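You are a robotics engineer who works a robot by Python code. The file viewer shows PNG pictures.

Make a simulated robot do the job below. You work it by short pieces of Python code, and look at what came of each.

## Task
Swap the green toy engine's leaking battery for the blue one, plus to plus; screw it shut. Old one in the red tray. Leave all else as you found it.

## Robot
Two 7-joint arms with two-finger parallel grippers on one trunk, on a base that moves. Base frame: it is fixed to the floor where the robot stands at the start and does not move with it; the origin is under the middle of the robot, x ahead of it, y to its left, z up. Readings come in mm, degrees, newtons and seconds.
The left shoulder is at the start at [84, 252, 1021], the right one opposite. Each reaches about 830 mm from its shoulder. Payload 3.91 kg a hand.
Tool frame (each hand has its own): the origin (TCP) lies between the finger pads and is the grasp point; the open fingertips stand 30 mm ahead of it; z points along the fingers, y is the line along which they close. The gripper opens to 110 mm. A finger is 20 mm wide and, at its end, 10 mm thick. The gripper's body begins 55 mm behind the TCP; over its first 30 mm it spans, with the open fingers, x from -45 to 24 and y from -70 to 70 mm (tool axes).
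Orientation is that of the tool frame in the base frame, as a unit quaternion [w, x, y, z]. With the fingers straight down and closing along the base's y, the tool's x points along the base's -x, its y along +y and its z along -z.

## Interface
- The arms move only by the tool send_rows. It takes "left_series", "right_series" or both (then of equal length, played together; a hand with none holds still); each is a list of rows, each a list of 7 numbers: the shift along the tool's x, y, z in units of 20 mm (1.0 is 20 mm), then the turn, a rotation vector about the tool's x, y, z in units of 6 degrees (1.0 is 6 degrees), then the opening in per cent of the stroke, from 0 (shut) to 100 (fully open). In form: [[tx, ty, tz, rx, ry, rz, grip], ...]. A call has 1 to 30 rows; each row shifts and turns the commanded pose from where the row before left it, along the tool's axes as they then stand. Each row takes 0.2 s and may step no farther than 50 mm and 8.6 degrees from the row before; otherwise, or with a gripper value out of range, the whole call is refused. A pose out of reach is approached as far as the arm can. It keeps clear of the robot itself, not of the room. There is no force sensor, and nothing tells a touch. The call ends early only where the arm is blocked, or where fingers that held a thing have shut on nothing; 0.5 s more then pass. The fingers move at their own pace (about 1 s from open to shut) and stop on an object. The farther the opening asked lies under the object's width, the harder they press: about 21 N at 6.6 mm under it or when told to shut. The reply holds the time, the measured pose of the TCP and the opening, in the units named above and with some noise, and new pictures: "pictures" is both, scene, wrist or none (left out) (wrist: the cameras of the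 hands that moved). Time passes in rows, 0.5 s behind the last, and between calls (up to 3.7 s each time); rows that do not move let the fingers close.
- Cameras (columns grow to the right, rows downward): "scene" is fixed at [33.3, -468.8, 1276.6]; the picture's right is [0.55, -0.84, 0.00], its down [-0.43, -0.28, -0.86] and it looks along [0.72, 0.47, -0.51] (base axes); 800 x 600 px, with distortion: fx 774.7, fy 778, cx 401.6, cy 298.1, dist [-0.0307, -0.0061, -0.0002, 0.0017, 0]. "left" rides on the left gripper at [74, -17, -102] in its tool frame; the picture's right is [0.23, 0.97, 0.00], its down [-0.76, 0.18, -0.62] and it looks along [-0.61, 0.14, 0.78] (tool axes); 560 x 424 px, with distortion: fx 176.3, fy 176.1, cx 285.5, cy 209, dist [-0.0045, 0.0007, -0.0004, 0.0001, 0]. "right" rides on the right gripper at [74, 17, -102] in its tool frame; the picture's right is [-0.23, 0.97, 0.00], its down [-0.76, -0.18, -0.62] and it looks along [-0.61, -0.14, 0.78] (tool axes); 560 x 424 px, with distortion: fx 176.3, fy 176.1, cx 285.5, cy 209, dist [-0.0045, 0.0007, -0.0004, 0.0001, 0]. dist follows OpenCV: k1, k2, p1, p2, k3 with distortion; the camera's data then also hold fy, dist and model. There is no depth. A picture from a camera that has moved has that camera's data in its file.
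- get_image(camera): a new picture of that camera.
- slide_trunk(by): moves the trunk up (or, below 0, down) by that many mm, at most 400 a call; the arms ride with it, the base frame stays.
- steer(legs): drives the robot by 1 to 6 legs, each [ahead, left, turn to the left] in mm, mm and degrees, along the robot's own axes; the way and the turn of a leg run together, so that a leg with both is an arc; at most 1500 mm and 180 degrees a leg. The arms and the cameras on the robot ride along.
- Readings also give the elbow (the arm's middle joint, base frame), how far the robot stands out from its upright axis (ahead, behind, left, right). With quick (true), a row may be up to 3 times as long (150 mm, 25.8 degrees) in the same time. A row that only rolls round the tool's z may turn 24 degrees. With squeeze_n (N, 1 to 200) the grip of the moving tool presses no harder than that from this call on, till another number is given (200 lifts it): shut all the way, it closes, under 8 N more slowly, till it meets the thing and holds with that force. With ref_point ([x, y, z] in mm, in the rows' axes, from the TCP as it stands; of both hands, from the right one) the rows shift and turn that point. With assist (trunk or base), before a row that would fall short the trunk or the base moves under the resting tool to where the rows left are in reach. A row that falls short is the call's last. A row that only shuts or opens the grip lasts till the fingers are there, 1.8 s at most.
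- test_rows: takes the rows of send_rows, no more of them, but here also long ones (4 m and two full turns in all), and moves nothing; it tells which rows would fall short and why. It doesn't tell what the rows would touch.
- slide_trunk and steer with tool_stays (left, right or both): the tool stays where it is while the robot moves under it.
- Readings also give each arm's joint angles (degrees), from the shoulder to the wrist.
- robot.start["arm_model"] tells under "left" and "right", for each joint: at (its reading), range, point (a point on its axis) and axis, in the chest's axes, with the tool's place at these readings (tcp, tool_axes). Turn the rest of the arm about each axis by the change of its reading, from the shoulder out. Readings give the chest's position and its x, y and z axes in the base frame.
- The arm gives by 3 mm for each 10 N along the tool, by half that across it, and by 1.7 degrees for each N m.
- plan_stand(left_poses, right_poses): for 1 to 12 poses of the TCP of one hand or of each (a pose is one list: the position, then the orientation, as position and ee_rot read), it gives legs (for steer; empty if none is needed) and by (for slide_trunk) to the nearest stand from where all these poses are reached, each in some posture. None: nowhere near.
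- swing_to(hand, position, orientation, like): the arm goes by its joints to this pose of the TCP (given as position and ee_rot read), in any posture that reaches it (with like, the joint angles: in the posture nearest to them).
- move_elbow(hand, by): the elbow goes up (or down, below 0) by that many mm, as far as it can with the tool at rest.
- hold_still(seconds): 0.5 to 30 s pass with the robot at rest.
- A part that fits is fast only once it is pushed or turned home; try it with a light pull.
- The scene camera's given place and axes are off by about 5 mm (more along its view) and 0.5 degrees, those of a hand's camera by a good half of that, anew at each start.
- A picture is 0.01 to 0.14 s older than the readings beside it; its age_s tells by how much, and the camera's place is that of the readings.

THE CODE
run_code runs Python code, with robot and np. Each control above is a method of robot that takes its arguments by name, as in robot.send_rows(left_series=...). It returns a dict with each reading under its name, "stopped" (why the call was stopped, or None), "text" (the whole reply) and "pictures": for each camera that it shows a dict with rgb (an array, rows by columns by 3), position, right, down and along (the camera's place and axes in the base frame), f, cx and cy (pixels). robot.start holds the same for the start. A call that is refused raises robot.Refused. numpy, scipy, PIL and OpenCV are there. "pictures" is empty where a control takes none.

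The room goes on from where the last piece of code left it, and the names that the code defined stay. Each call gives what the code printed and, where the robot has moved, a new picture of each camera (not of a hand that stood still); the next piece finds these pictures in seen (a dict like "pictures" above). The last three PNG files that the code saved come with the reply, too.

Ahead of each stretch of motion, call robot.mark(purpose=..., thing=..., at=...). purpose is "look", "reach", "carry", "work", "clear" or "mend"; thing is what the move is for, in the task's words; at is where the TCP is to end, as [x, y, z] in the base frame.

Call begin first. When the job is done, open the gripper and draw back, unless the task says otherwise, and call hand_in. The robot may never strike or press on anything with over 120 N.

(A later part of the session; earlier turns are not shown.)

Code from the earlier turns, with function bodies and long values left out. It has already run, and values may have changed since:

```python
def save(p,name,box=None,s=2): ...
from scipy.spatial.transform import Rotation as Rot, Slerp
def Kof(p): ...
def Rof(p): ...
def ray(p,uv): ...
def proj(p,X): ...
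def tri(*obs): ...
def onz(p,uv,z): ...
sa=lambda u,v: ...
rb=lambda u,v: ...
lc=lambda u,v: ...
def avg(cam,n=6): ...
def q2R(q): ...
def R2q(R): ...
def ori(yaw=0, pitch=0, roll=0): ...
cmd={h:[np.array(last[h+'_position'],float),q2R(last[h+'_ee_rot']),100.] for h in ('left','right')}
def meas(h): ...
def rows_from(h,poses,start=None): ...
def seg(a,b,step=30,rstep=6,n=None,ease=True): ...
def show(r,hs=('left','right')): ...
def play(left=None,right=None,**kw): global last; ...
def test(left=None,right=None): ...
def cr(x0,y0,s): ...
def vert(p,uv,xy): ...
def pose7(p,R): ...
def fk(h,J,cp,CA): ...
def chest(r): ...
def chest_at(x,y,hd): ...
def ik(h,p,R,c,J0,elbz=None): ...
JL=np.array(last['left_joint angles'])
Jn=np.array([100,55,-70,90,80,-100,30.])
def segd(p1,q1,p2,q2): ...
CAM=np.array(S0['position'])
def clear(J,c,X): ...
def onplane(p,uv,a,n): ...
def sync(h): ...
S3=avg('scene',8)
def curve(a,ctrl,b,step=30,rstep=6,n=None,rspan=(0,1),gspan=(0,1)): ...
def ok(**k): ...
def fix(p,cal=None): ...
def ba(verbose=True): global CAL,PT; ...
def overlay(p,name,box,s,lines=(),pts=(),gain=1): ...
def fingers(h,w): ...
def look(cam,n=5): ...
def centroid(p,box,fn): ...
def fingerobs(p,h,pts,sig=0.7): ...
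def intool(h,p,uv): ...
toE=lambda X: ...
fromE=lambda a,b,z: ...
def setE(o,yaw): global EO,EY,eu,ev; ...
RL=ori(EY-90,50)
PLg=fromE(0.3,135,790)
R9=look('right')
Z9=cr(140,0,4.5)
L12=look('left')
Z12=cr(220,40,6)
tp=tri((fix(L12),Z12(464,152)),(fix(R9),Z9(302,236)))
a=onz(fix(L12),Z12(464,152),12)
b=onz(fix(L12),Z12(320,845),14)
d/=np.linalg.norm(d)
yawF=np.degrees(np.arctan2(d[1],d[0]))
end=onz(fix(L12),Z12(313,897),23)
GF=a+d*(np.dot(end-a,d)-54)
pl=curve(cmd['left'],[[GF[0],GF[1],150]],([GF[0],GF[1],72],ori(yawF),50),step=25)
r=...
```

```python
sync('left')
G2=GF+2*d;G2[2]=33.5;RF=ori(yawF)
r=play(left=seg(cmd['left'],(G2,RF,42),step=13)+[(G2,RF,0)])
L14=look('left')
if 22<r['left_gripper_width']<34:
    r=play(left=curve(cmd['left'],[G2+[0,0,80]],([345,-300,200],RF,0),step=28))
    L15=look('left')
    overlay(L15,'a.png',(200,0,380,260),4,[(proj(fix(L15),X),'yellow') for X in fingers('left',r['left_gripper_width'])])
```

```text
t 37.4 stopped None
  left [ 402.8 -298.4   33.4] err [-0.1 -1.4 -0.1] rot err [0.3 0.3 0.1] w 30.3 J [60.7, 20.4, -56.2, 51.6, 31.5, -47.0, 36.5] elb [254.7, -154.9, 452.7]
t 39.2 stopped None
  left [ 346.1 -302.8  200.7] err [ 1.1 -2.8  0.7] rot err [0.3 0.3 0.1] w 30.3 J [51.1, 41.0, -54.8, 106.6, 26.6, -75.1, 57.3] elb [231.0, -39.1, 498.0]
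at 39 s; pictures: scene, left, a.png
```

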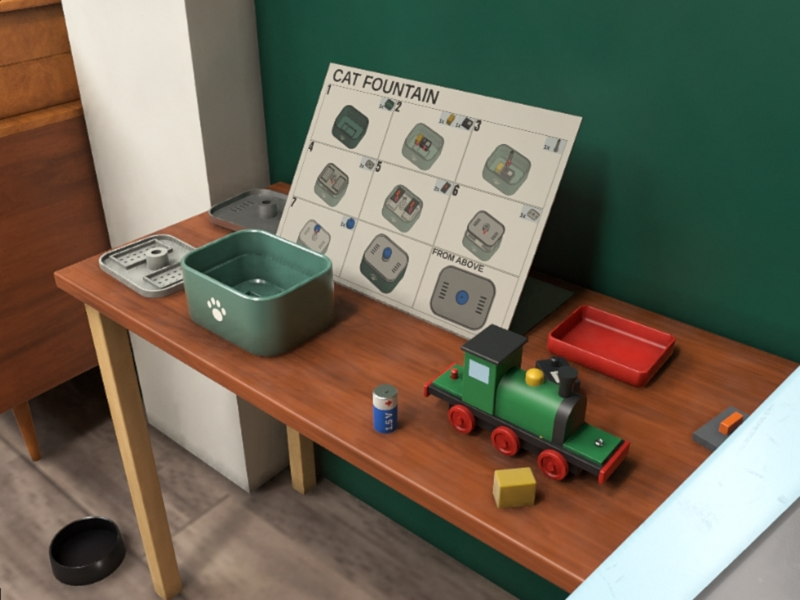

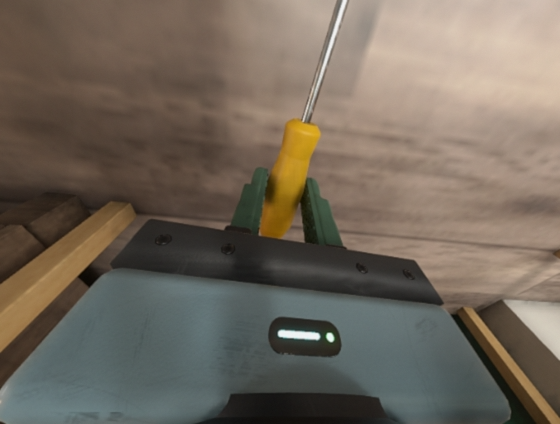

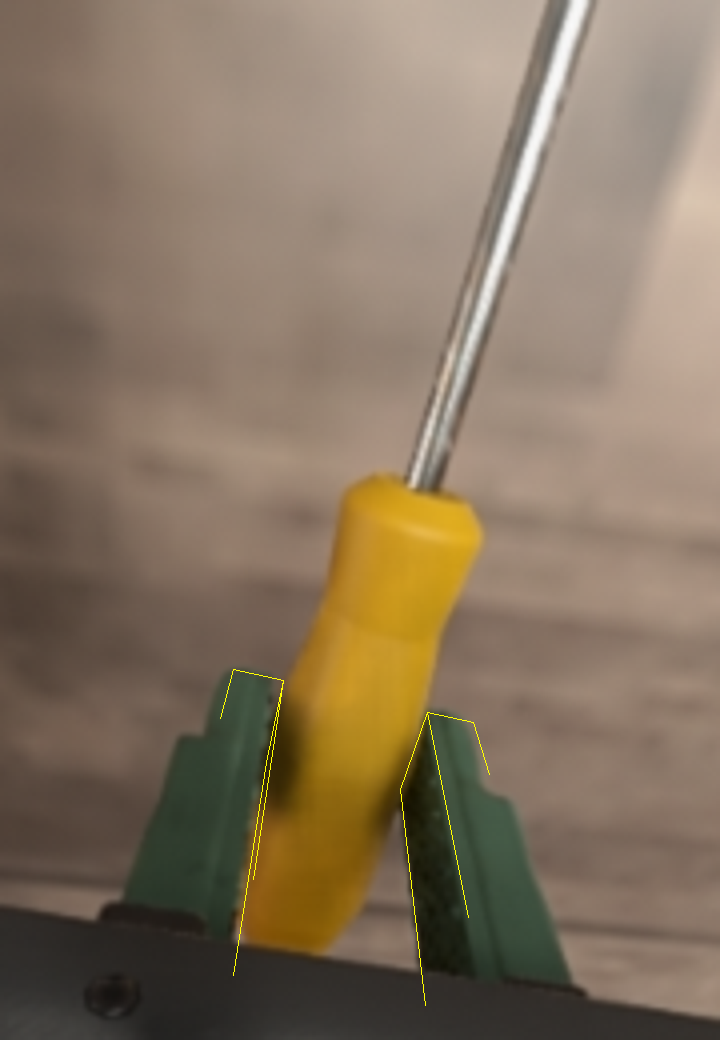

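```python
r=robot.slide_trunk(by=250);last=r;print(r['text'])
sync('left');sync('right')
# chest outline in the robot's own frame, from the earlier scene picture
Z3=Rot.from_euler('z',-15.8,degrees=True);o3=np.array([273,24.8,0])
for nm,uv,yy in [('plate front',(404,180),-60),('plate front',(385,165),-120),('plate mid',(250,100),-120),('box',(150,40),-150),('head low',(275,55),-60),('head low',(275,55),0),('head',(330,0),0),('sh top',(245,150),-160),('sh',(330,185),-220)]:
    o,d_=ray(fix(S3),uv);o=Z3.inv().apply(o-o3);d_=Z3.inv().apply(d_);print(nm,o+d_*(yy-o[1])/d_[1])
for st in [(95,-250,-14),(100,-230,-14),(80,-240,-16)]:
    c=chest_at(*st);Zs=Rot.from_euler('z',st[2],degrees=True);tr=lambda X:Zs.inv().apply(np.array(X,float)-[st[0],st[1],0])
    print(st,'cam',tr(CAM))
    for X in (PT['screw'],[640,-230,765],PT['peg']):
        a,b=tr(CAM),tr(X);print('   ',[a+(b-a)*(x-a[0])/(b[0]-a[0]) for x in (120,200)])
    print('  R',ik('right',np.array([631,-309,975.]),ori(-96),c,Jn,1060),'\n  R',ik('right',np.array([637,-626,1000.]),ori(-96),c,Jn,1060))
    print('  L',ik('left',np.array([842,-235,755.]),ori(-40,15),c,JL),'\n  L',ik('left',np.array([638,-235,770.]),ori(-96,-20),c,JL),'\n  L',ik('left',PLg,RL,c,JL))
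```

```text
t: 42.8
left_position: [346.7, -301.8, 450.0]
left_ee_rot: [-0.004, 0.103, 0.995, 0.001]
left_gripper_width: 30.3
left_joint angles: [36.8, 28.0, -37.6, 95.0, 24.0, -80.2, 39.4]
left_elbow: [150.9, -80.1, 720.7]
right_position: [243.8, -911.2, 975.3]
right_ee_rot: [0.005, 0.738, 0.675, -0.002]
right_gripper_width: 0.0
right_joint angles: [22.8, 125.6, 16.9, 115.1, 122.4, -78.0, 110.6]
right_elbow: [-55.1, -966.4, 1209.1]
trunk travel left (down, up): [-282.0, 232.0]
robot x, y, heading: [-69.4, -422.9, -15.2]
stands out: [487.0, 318.0, 472.0, 598.0]
chest position: [-2.1, -443.0, 1033.4]
chest axes: [[0.7948, -0.2172, -0.5666], [0.2636, 0.9646, 0.0], [0.5466, -0.1494, 0.824]]
plate front [ 321.3  -60.  1015.3]
plate front [ 250.2 -120.  1064.1]
plate mid [ 142.5 -120.  1133.2]
box [  71.1 -150.  1184.4]
head low [ 200.1  -60.  1140.9]
head low [ 237.3    0.  1124.6]
head [ 293.1    0.  1159.8]
sh top [ 113.4 -160.  1118.8]
sh [ 129.  -220.  1111.9]
(95, -250, -14) cam [  -6.9 -227.2 1276.6]
    [array([ 120. , -156.9, 1155.8]), array([ 200. , -112.6, 1079.6])]
    [array([ 120. , -136.7, 1154.3]), array([ 200. ,  -79.7, 1077.2])]
    [array([ 120. , -110.6, 1151.3]), array([ 200. ,  -37. , 1072.3])]
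  R (array([ 129.5,   -5.9,  -69.2,   64.9,   85.7, -110.4,  152.8]), 0.0, array([ 448.1, -534.3, 1059.9])) 
  R (array([ 130.2,   29.7,  -67.9,   70.3,   86.1, -115. ,  122.7]), 0.0, array([ 374. , -724.7, 1062.1]))
  L (array([110.4,  21.6, -75.5,  53.6,  72.8, -74.4,   4.6]), 0.0, array([564.6,  -9.1, 950.1])) 
  L (array([ 115. ,   23.8,  -89.5,   93.2,   76.6, -106.6,  -13. ]), 0.0, array([567.4,   1.7, 968.8])) 
  L (array([ 64.1,  45.1, -24.9, 105.5,  92.7, -76.9, -48.9]), 0.0, array([432.8, 159. , 822.5]))
(100, -230, -14) cam [  -6.9 -247.8 1276.6]
    [array([ 120. , -177.5, 1155.8]), array([ 200. , -133.2, 1079.6])]
    [array([ 120. , -157.3, 1154.3]), array([ 200. , -100.3, 1077.2])]
    [array([ 120. , -131.2, 1151.2]), array([ 200. ,  -57.6, 1072.2])]
  R (array([ 129.5,   -2. ,  -70. ,   69.2,   87.5, -110.3,  153.6]), 0.0, array([ 451. , -536.7, 1059.9])) 
  R (array([ 130.3,   32. ,  -68.2,   70.4,   86.1, -115. ,  120.5]), 0.0, array([ 370.5, -714.7, 1062.1]))
  L (array([110.7,  19.3, -76.1,  52.8,  72.5, -74.3,   6.2]), 0.0, array([570.2,  -2.5, 950.8])) 
  L (array([ 115. ,   20.6,  -89.6,   91.1,   77. , -106.8,  -11.8]), 0.0, array([573.4,   3. , 968.1])) 
  L (array([ 66.7,  45.2, -29.7, 106.6,  92.1, -73.6, -46.4]), 0.0, array([445.8, 175.9, 827.7]))
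(80, -240, -16) cam [  18.2 -232.8 1276.6]
    [array([ 120. , -171.6, 1177.7]), array([ 200. , -123.6, 1100. ])]
    [array([ 120. , -154.7, 1175.9]), array([ 200. ,  -93.4, 1096.8])]
    [array([ 120. , -132.4, 1172.7]), array([ 200. ,  -53.6, 1091. ])]
  R (array([ 129.4,  -10. ,  -67.3,   57. ,   81.8, -110.8,  146.4]), 0.0, array([ 424.3, -512.7, 1059.9])) 
  R (array([ 130.2,   23.6,  -66.4,   60.8,   81.5, -115. ,  116.4]), 0.0, array([ 363.9, -696. , 1064.3]))
  L (array([110.9,  21.3, -75.1,  49.3,  73.3, -73.9,   2.6]), 0.0, array([558.3, -17.4, 952.7])) 
  L (array([ 115.1,   24.7,  -89.2,   90.8,   76.4, -106.3,  -14.3]), 0.0, array([560.7,   0.2, 969.6])) 
  L (array([ 64.1,  45.4, -23.9, 103.8,  92.7, -76.7, -49.2]), 0.0, array([432. , 158.8, 824.2]))
at 43 s; pictures: scene, right, left
```

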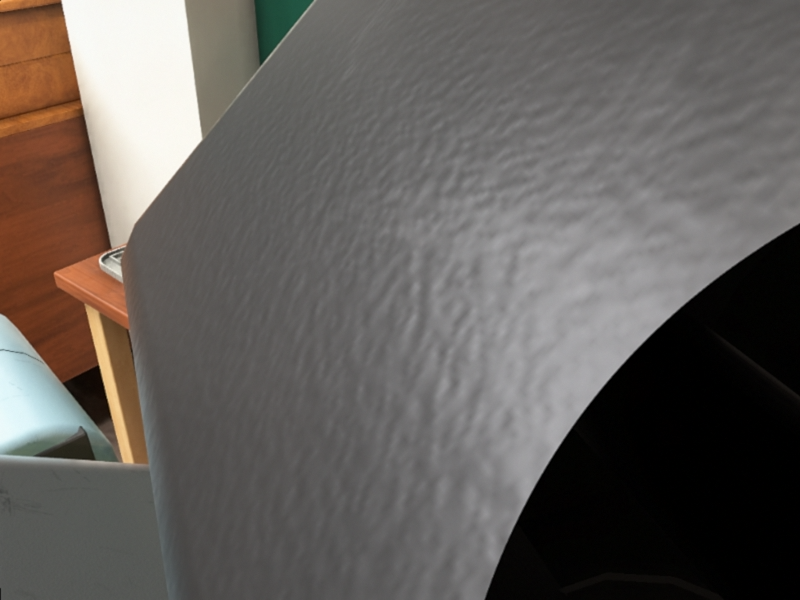

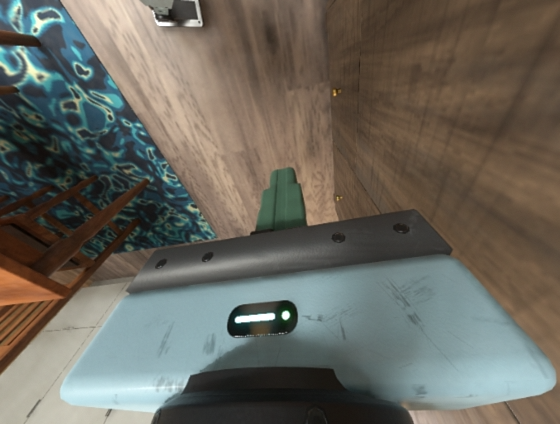

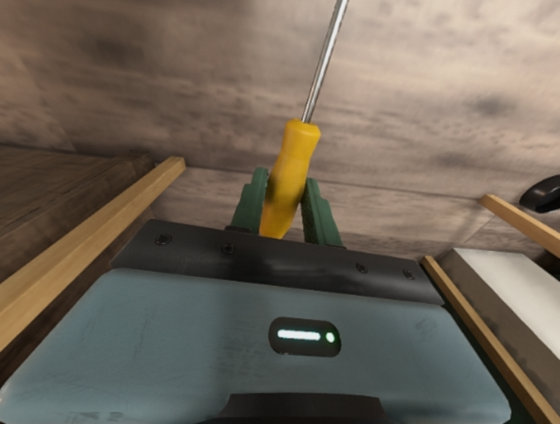

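```python
L16=look('left')
def yellow_mask(p):
    im=p['rgb'].astype(float);return np.clip(((im[...,0]+im[...,1])/2-im[...,2]*1.5-15)/30,0,1)*(im[...,0]>im[...,1])
m=yellow_mask(L16)
for v in (128,135,145,155,165):
    w=m[v,255:335];u=(w*np.arange(255,335)).sum()/w.sum();o,d_=intool('left',L16,(u,v));print(v,round(u,1),o+d_*(19.5-o[2])/d_[2])
Z15=cr(200,0,4)
for q in [(571,2),(426,488)]:
    o,d_=intool('left',L16,Z15(*q));print(o+d_*(19.5-o[2])/d_[2])
HO=np.array([345,-560,770.]);RLh=ori(-70,90);RRh=ori(20)
cn=chest(last);JRn=np.array(last['right_joint angles'])
Je,e,el=ik('right',HO+[0,0,115],RRh,cn,Jn,1000);print(Je,e,el)
for s in np.linspace(0,1,9):
    p,R,pts=fk('right',JRn+(Je-JRn)*s,*cn);print('  ',p,R.apply([0,0,100]),pts[3])
print(ik('left',HO-RLh.apply([0,0,19.5]),RLh,cn,np.array(last['left_joint angles'])))
```

```text
128 301.4 [48.  -1.6 19.5]
135 301.6 [44.  -0.2 19.5]
145 298.6 [37.3 -0.4 19.5]
155 294.7 [30.  -1.1 19.5]
165 291.3 [22.2 -1.5 19.5]
[104.1   0.8  19.5]
[52.3  0.2 19.5]
[ 119.3   16.7  -75.1  108.8   89.5 -104.2   56.1] 0.0 [ 244.4 -841.9  999.9]
   [ 243.9 -910.4  974.8] [   0.2   -0.9 -100. ] [ -56.2 -964.7 1212.9]
   [ 214.6 -951.2  951.1] [  6.6  11.4 -99.1] [-105.6 -994.7 1149.5]
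   [ 207.4 -955.9  909.2] [ 10.7  25.8 -96. ] [ -120.8 -1013.6  1072.8]
   [ 226.7 -926.5  867.5] [ 10.8  39.4 -91.3] [  -98.9 -1020.5   998.1]
   [ 264.1 -869.1  841.5] [  6.2  48.7 -87.1] [  -44.4 -1014.3   940.2]
   [ 304.3 -792.5  836.8] [ -1.7  50.7 -86.2] [  31.8 -993.7  910.1]
   [ 333.7 -708.   849. ] [ -8.8  42.9 -89.9] [ 115.1 -957.9  912.6]
   [ 346.3 -627.2  868.1] [ -9.6  25.3 -96.3] [ 190.1 -906.8  945.3]
   [ 345. -560.  885.] [  -0.    0. -100.] [ 244.4 -841.9  999.9]
(array([ 42.2,  31.2, -50.5, 123.8,   7.3, -13. ,  18.4]), 0.0, array([177.1, -72.3, 730.8]))
at 43 s; pictures: none, as the robot has not moved
```

```python
RLh=ori(-95,90);RRh=ori(-5)
Je,e,el=ik('right',HO+[0,0,112],RRh,cn,Jn,1020)
robot.mark(purpose="mend",thing="pass the yellow screwdriver back to the right hand",at=list(map(float,HO+[0,0,44])))
r=robot.swing_to(hand='right',position=list(map(float,HO+[0,0,112])),orientation=R2q(RRh),like=list(map(float,Je)));last=r
sync('right');sync('left');show(r)
PLh=HO-RLh.apply([0,-0.3,19.5])
pl=curve(cmd['left'],[[340,-380,720]],(PLh,RLh,0),n=20)
pr=seg(cmd['right'],(HO+[0,0,112],RRh,50),n=20)
pr=[(p,R,0 if i<13 else 50) for i,(p,R,g) in enumerate(pr)]
if not r['stopped'] and ok(left=pl,right=pr):
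    r=play(left=pl,right=pr)
    R17=look('right');L17=look('left')
    save(R17,'a.png',(220,80,360,240),6)
```

```text
t 47.7 stopped None
  left [ 346.5 -302.4  449.5] err [0. 0. 0.] rot err [0. 0. 0.] w 30.3 J [36.9, 28.1, -37.6, 95.2, 24.0, -80.4, 39.5] elb [151.7, -76.9, 716.6]
  right [ 344.6 -560.7  882. ] err [0. 0. 0.] rot err [0. 0. 0.] w 0.0 J [126.9, 18.0, -83.9, 108.8, 94.3, -95.8, 80.8] elb [238.4, -845.6, 1038.4]
every row is in reach
t 52.3 stopped None
  left [ 347.1 -540.4  771.2] err [0.1 0.2 1.2] rot err [-0.1 -0.2 -0.2] w 30.3 J [51.3, 32.3, -46.0, 112.3, 109.7, -30.2, -72.9] elb [221.7, -78.1, 747.2]
  right [ 343.9 -561.   882.2] err [-1.1 -1.   0.2] rot err [-0.1  0.   0.1] w 55.1 J [127.0, 18.1, -83.8, 109.0, 94.4, -95.9, 80.9] elb [242.5, -851.8, 1038.6]
at 52 s; pictures: scene, right, left, a.png
```

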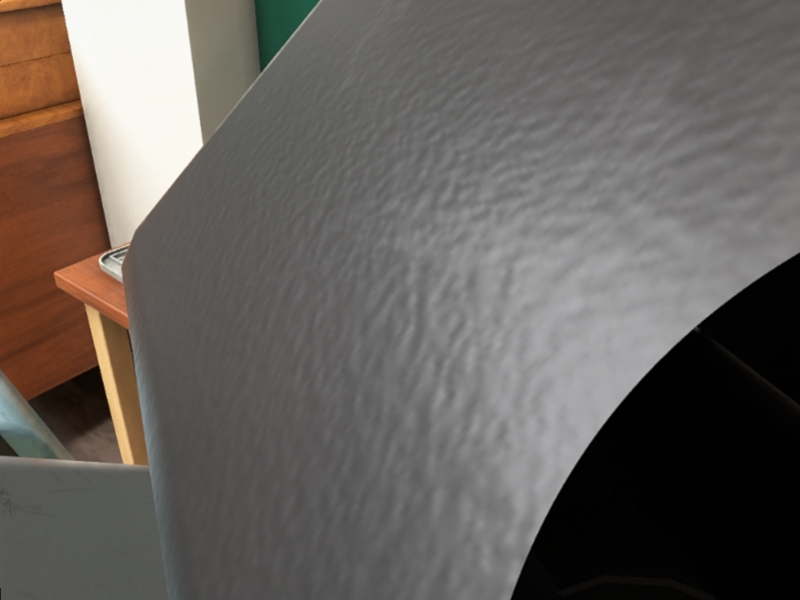

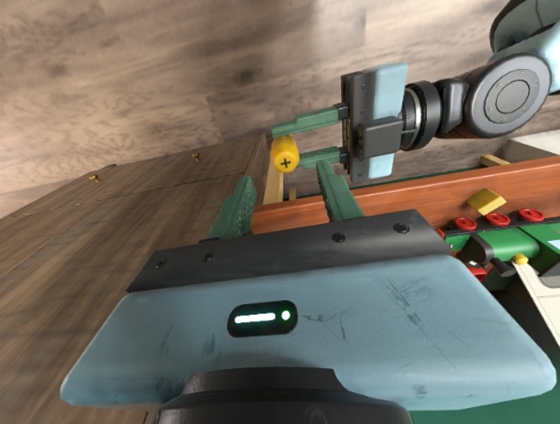

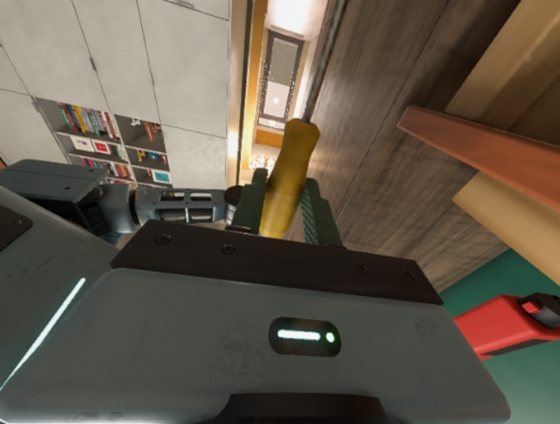

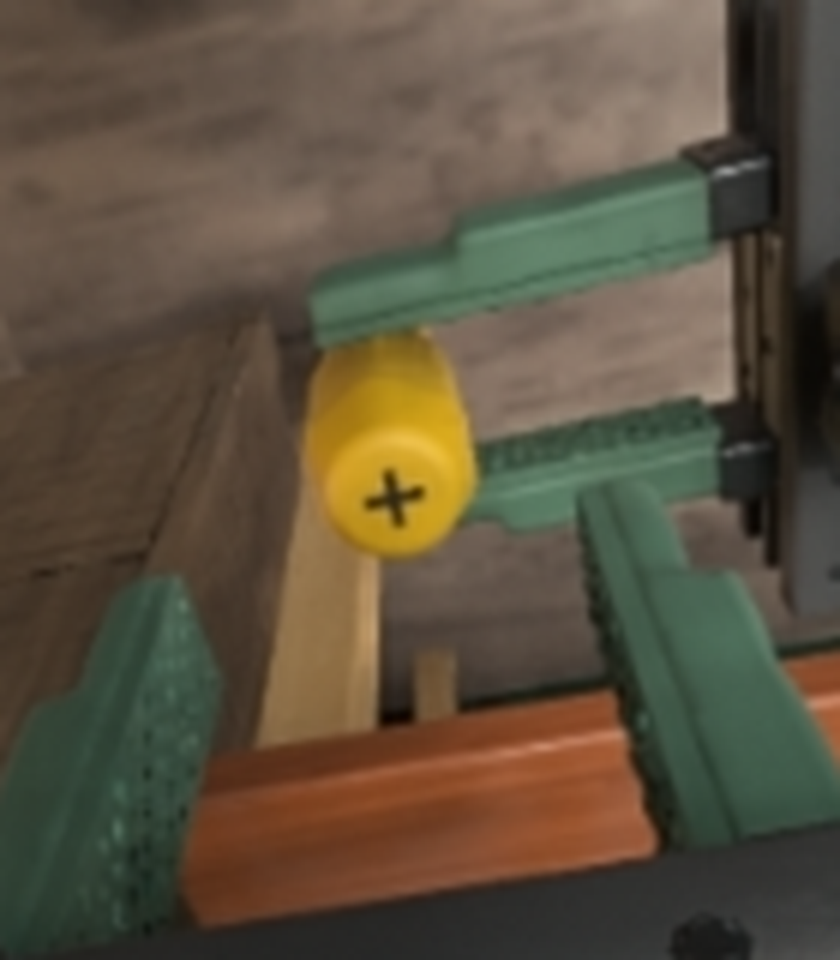

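```python
Z17=cr(220,80,6)
pl_,Rl_=meas('left');axp=pl_+Rl_.apply([-52,-0.9,19.5]);print('expected top',axp)
top=onz(fix(R17),Z17(395,497),axp[2]);print(top,[onz(fix(R17),Z17(*q),axp[2]) for q in [(366,503),(424,491),(390,470),(400,526)]])
sync('right')
tgt=np.array([(top[0]+axp[0])/2+0.2,top[1]*0.7+axp[1]*0.3,axp[2]-24]);print(tgt)
if np.linalg.norm(top-axp)<3:
    r=play(right=curve(cmd['right'],[tgt+[0,0,50]],(tgt,RRh,40),step=15))
    R18=look('right');L18=look('left')
    overlay(R18,'a.png',(220,130,360,250),7,gain=1.3)
    overlay(L18,'b.png',(220,110,360,250),7,gain=1.6)
```

```text
expected top [ 344.3 -559.7  823.2]
[ 342.5 -559.2  823.2] [array([ 342.1, -564.1,  823.2]), array([ 343. , -554.4,  823.2]), array([ 337.9, -558.6,  823.2]), array([ 347.7, -560. ,  823.2])]
[ 343.6 -559.4  799.2]
t 53.9 stopped None
  right [ 344.  -558.4  798.3] err [ 0.4  1.  -0.9] rot err [0.1 0.2 0.1] w 45.5 J [118.8, 18.2, -89.6, 109.0, 84.7, -90.3, 80.4] elb [239.7, -849.8, 991.9]
at 54 s; pictures: scene, right, left, a.png, b.png
```

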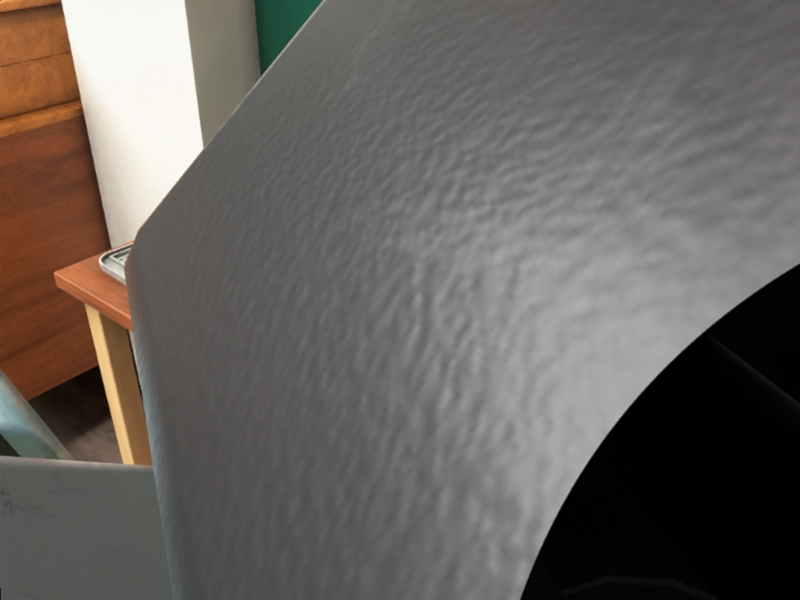

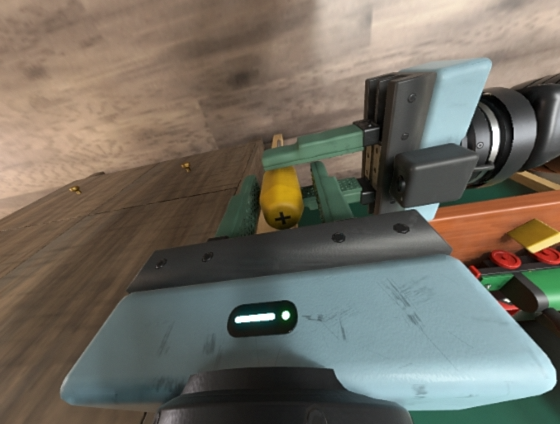

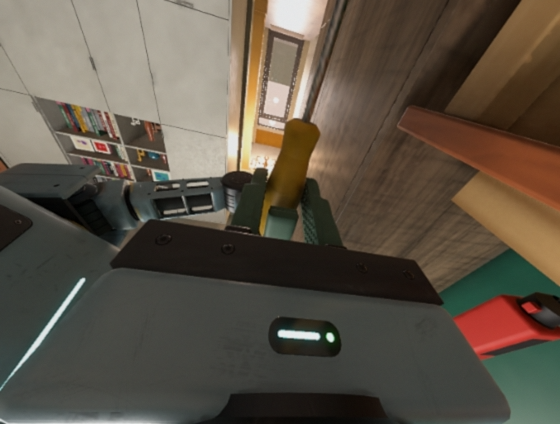

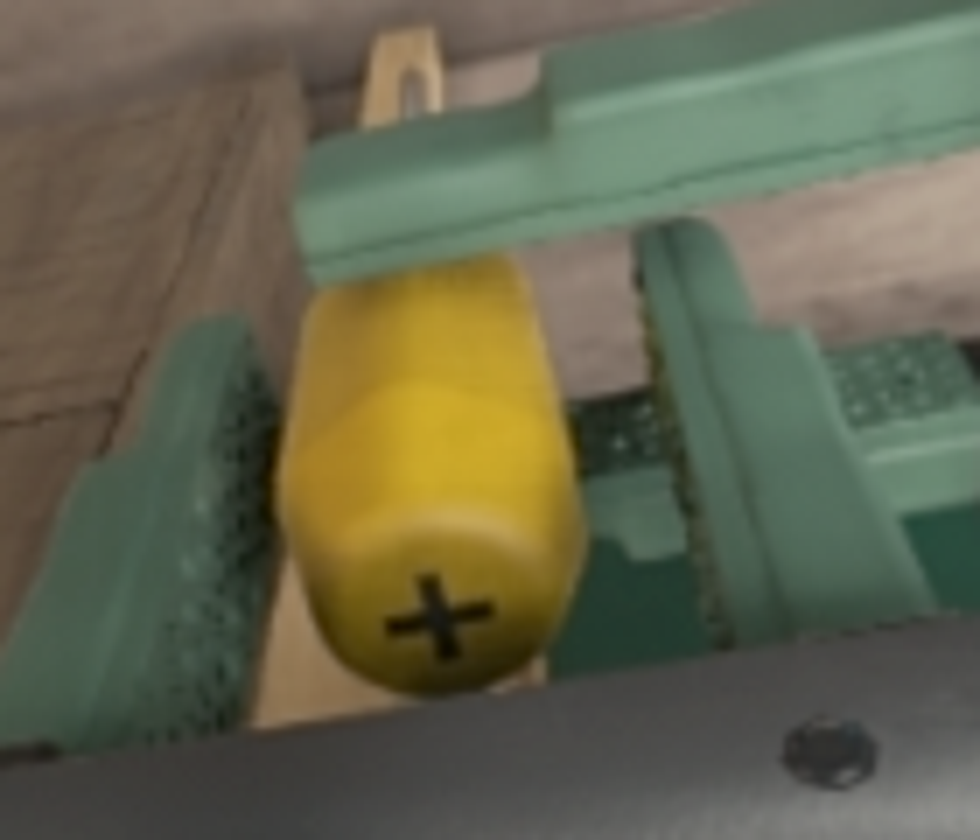

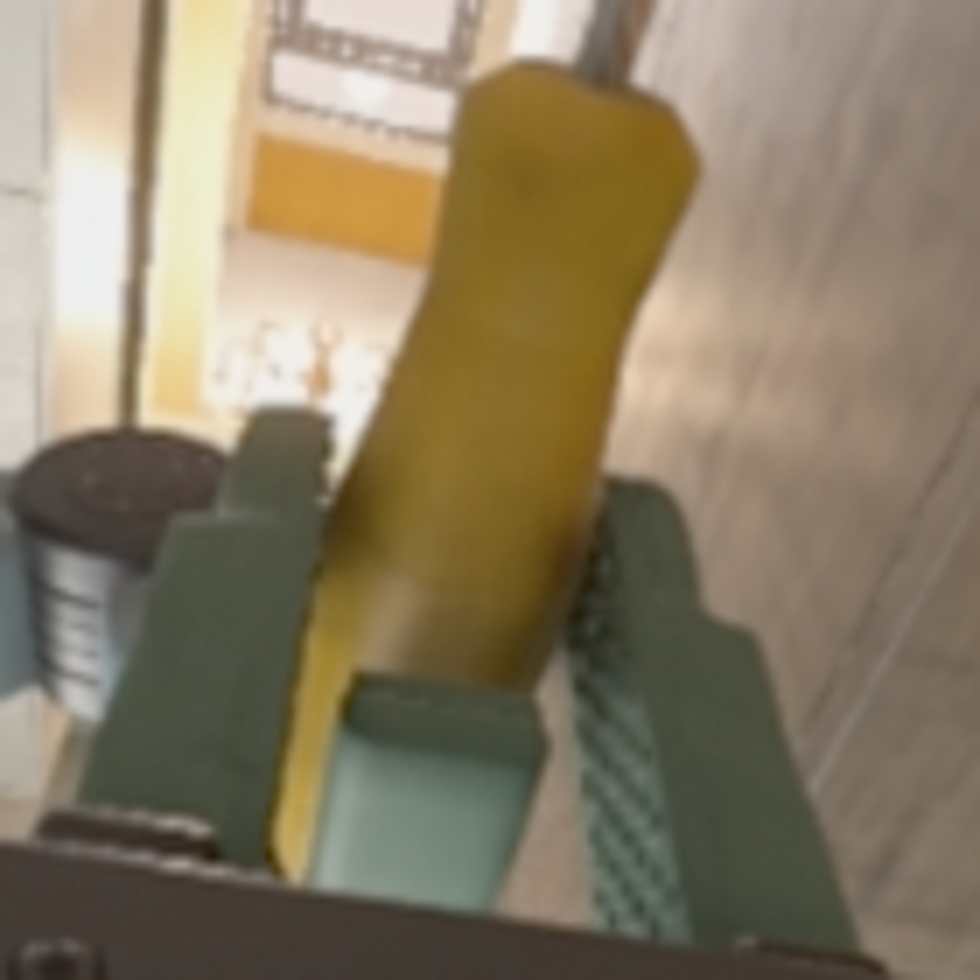

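```python
Z18=cr(220,130,7);Z18l=cr(220,110,7)
o,d_=intool('right',R18,Z18(439,618));print('top',[o+d_*(z-o[2])/d_[2] for z in (-26,-24,-22)])
o,d_=intool('right',R18,Z18(412,65));print('tip',o+d_*(164-o[2])/d_[2])
print(tri((fix(R17),Z17(395,497)),(fix(R18),Z18(439,618))))
pr_,Rr_=meas('right')
for q in [(345,725),(548,745)]:
    X=onplane(fix(L18),Z18l(*q),pr_+Rr_.apply([0,32.7,0]),Rr_.apply([0,1,0]));print(Rr_.inv().apply(X-pr_))
pl_,Rl_=meas('left')
print([Rr_.inv().apply(pl_+Rl_.apply(q)-pr_) for q in ([-52,-0.9,19.5],[137,1.2,19.5])])
```

```text
top [array([  2.,  -1., -26.]), array([  0.3,  -1.4, -24. ]), array([ -1.5,  -1.9, -22. ])]
tip [ -6.6 -11.7 164. ]
(array([ 342. , -559.1,  824.5]), [0.1, 0.1])
[ 9.7 32.7 28.1]
[-9.1 32.7 30. ]
[array([ -0.4,  -1.1, -25.1]), array([ -4.1,  -1.8, 163.8])]
at 54 s; pictures: none, as the robot has not moved
```

```python
sync('right');sync('left')
dv=np.array([-0.030,-0.0545,1]);dv/=np.linalg.norm(dv)
Rt=Rr_*Rot.from_rotvec(np.cross([0,0,1],dv));pt=pr_+Rr_.apply([-0.35,-2.55,0])
r=play(right=[(pt,Rt,36),(pt,Rt,32),(pt,Rt,0)])
if 25<r['right_gripper_width']<29.5:
    p0,R0_,_=cmd['left']
    r=play(left=[(p0,R0_,62)]+seg((p0,R0_,62),(p0+R0_.apply([35,0,-95]),R0_,68),step=25))
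    R19=look('right');L19=look('left')
    overlay(R19,'a.png',(235,100,335,240),7,gain=1.3)
    overlay(L19,'b.png',(200,0,380,240),4,gain=1.6)
```

```text
t 55.2 stopped None
  right [ 344.4 -560.1  798.5] err [0.3 0.9 0.2] rot err [ 0.2 -0.  -0. ] w 27.0 J [120.7, 17.0, -91.7, 109.4, 83.7, -91.2, 82.2] elb [242.8, -841.9, 999.0]
t 57.3 stopped None
  left [ 352.5 -444.7  738.8] err [-3.7  1.2  2.6] rot err [ 0.1 -0.1  0.4] w 75.4 J [37.3, 40.2, -31.6, 112.4, 124.1, -41.7, -89.0] elb [169.3, -18.3, 759.6]
at 57 s; pictures: scene, right, left, a.png, b.png
```

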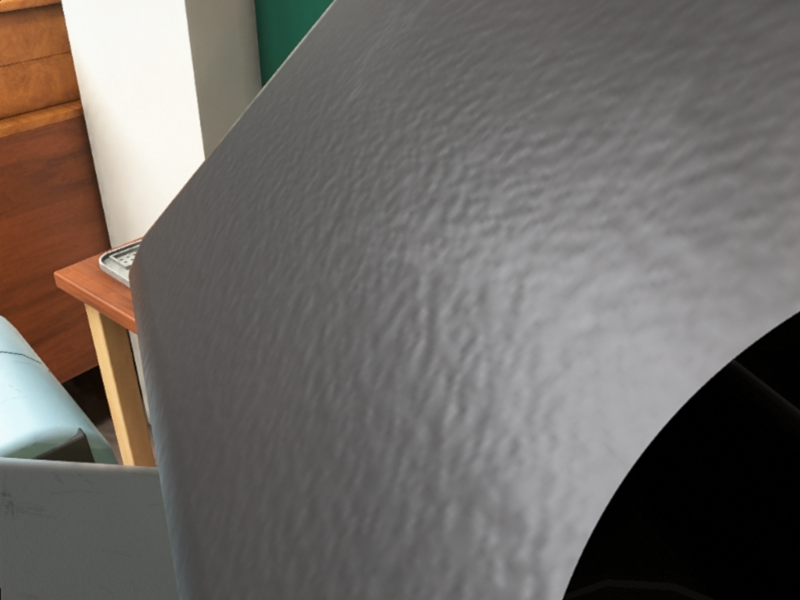

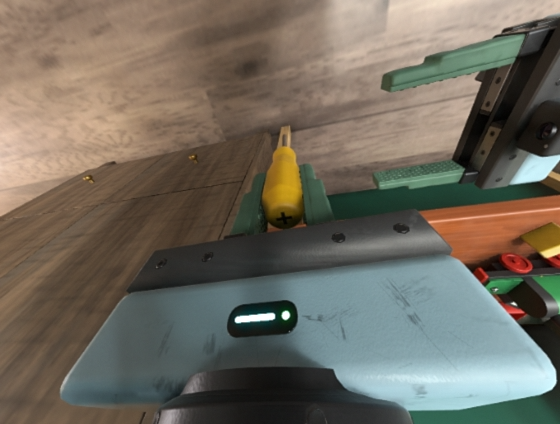

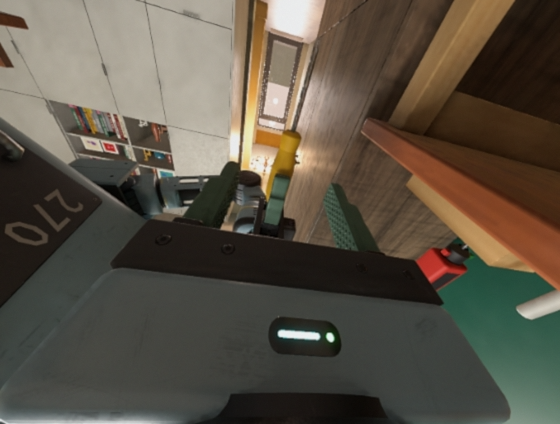

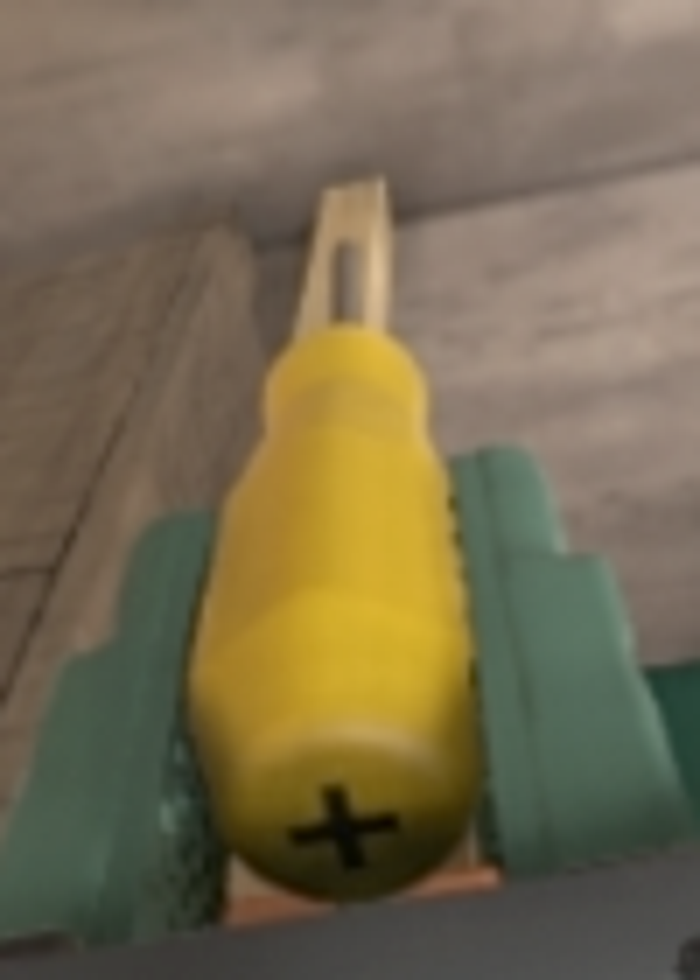

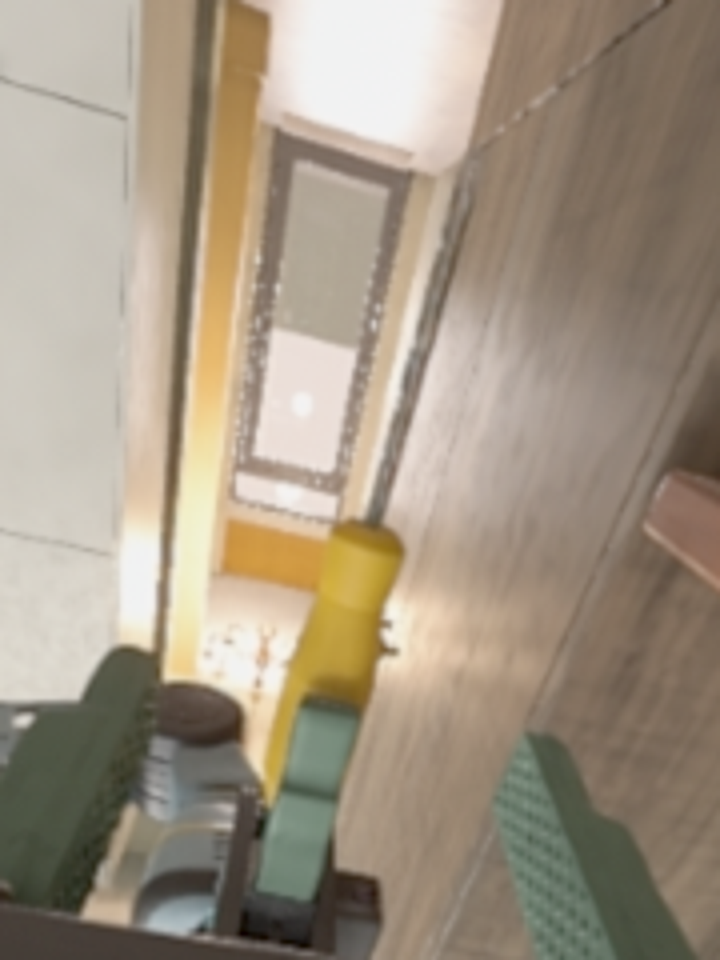

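```python
pr_,Rr_=meas('right');Z19=cr(235,100,7);Z19l=cr(200,0,4)
for q in [(467,172),(459,205),(374,520)]:
    X=onplane(fix(L19),Z19l(*q),pr_,Rr_.apply([0,1,0]));print(Rr_.inv().apply(X-pr_))
o,d_=intool('right',R19,Z19(348,238));print('tip',o+d_*(164-o[2])/d_[2])
o,d_=intool('right',R19,Z19(343,828));print('top',o+d_*(-25-o[2])/d_[2])
x,y,hd=last['robot x, y, heading'];ST=(58,-215,-16)
Zn=Rot.from_euler('z',hd,degrees=True);Zs=Rot.from_euler('z',ST[2],degrees=True)
back=lambda X:np.array([x,y,0])+(Zn*Zs.inv()).apply(np.array(X,float)-[ST[0],ST[1],0])
sync('left');sync('right')
tr_=back([615,-325,985]);tl_=back([640,-90,885]);print(tr_,tl_)
pr=curve(cmd['right'],[[365,-555,965]],(tr_,ori(-90),0),n=15)
pl=curve(cmd['left'],[[365,-370,880]],(tl_,ori(-95,52),68),n=15)
print([np.round(p[0]) for p in pr]);print([np.round(p[0]) for p in pl])
leg=Zn.inv().apply([ST[0]-x,ST[1]-y,0]);print(leg)
if ok(left=pl,right=pr):
    robot.mark(purpose="carry",thing="yellow screwdriver to the engine's screw",at=[631,-309,935])
    r=play(left=pl,right=pr)
    if not r['stopped']:
        r=robot.steer(legs=[[float(leg[0]),float(leg[1]),ST[2]-hd]]);last=r;print(r['text'])
        sync('left');sync('right')
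```

```text
[  1.    0.  159.5]
[  0.8  -0.  153.6]
[ 1.1  0.  81.1]
tip [ -0.8  -0.7 164. ]
top [  1.3   0.6 -25. ]
[ 489.1 -525.1  985. ] [ 510.8 -289.8  885. ]
[array([ 346., -560.,  808.]), array([ 348., -559.,  821.]), array([ 351., -559.,  837.]), array([ 355., -557.,  854.]), array([ 361., -556.,  873.]), array([ 369., -554.,  892.]), array([ 379., -552.,  911.]), array([ 391., -549.,  928.]), array([ 405., -545.,  944.]), array([ 420., -542.,  957.]), array([ 436., -538.,  967.]), array([ 452., -534.,  975.]), array([ 467., -531.,  980.]), array([ 479., -527.,  983.]), array([ 489., -525.,  985.])]
[array([ 354., -439.,  749.]), array([ 356., -432.,  761.]), array([ 359., -423.,  776.]), array([ 364., -413.,  792.]), array([ 371., -401.,  809.]), array([ 380., -388.,  825.]), array([ 392., -375.,  840.]), array([ 407., -361.,  853.]), array([ 423., -347.,  864.]), array([ 440., -334.,  872.]), array([ 457., -322.,  877.]), array([ 473., -312.,  881.]), array([ 488., -303.,  883.]), array([ 501., -295.,  884.]), array([ 511., -290.,  885.])]
[ 68.4 234.    0. ]
every row is in reach
t 60.8 stopped None
  left [ 513.  -292.4  883.7] err [ 2.2 -2.6 -1.3] rot err [ 0.1  0.3 -0.4] w 75.4 J [80.1, 62.3, -34.9, 101.2, 114.4, -74.4, -52.7] elb [286.0, 35.6, 917.9]
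  right [ 488.2 -526.2  986.7] err [-0.9 -1.1  1.7] rot err [ 0.1 -0.2  0.2] w 27.0 J [137.4, -2.9, -80.9, 59.6, 96.8, -103.4, 138.9] elb [270.8, -733.1, 1101.6]
t: 63.7
left_position: [642.9, -90.3, 883.3]
left_ee_rot: [0.292, 0.667, 0.603, -0.326]
left_gripper_width: 75.4
left_joint angles: [80.2, 62.3, -34.9, 101.1, 114.3, -74.4, -52.6]
left_elbow: [421.2, 234.9, 918.5]
right_position: [615.8, -325.0, 986.4]
right_ee_rot: [0.001, 0.709, 0.705, 0.004]
right_gripper_width: 27.0
right_joint angles: [137.4, -2.8, -80.9, 59.6, 96.8, -103.3, 138.8]
right_elbow: [389.9, -533.5, 1101.3]
trunk travel left (down, up): [-282.0, 232.0]
robot x, y, heading: [55.4, -219.4, -16.1]
stands out: [622.0, 318.0, 616.0, 309.0]
chest position: [125.6, -238.4, 1033.4]
chest axes: [[0.7923, -0.2245, -0.5673], [0.2725, 0.9622, -0.0001], [0.5459, -0.1545, 0.8235]]
at 64 s; pictures: scene, right, left
```

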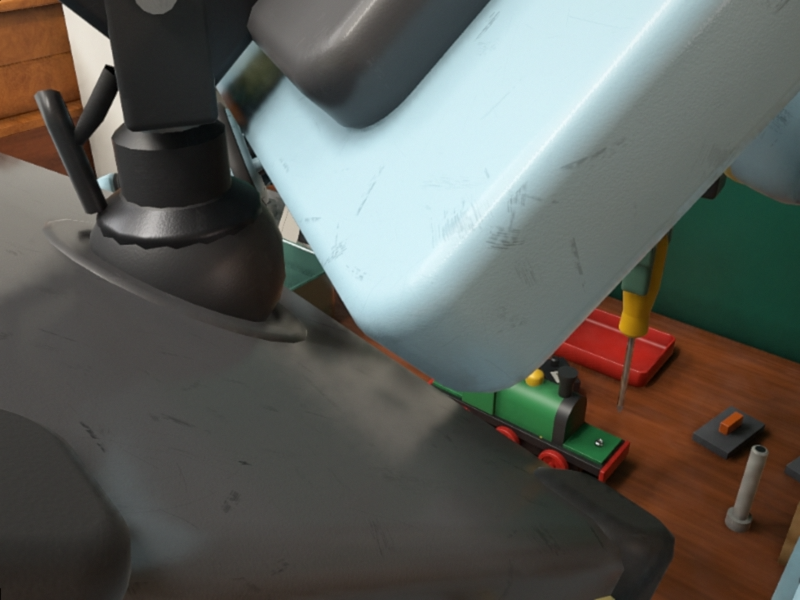

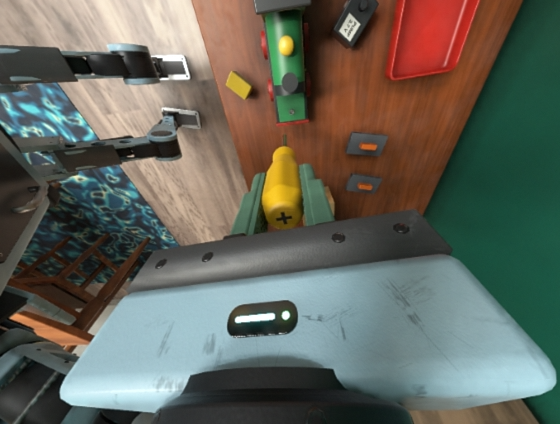

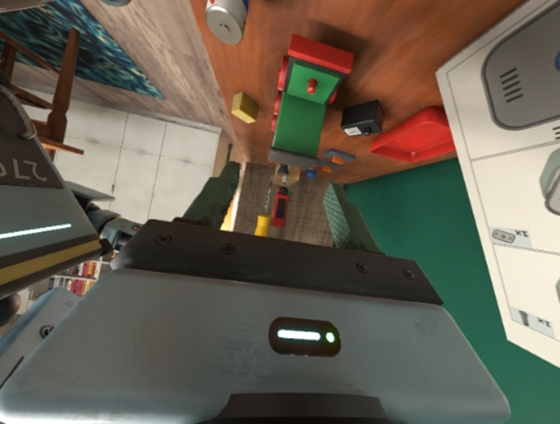

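```python
S20=look('scene',10);R20=look('right',8);L20=look('left',8);pose20=meas('right')
overlay(S20,'a.png',(575,330,655,470),8,pts=[(proj(fix(S20),pose20[0]+pose20[1].apply([[0,0,164],[0,0,81]])),'red'),(proj(fix(S20),PT['screw']),'red')],gain=1.5)
overlay(R20,'b.png',(255,30,325,160),8,pts=[(proj(fix(R20),[PT['screw'],PT['chim'],PT['dome'],PT['plNF'],PT['plFF']]),'red')],gain=1.3)
overlay(L20,'c.png',(195,0,375,180),6,pts=[(proj(fix(L20),[PT['peg'],PT['roofNR'],PT['roofFR'],PT['bat'],fromE(-25.4,147.6,757),fromE(25.4,147.6,757)]),'yellow')],gain=1.3)
```

```text
at 64 s; pictures: a.png, b.png, c.png
```

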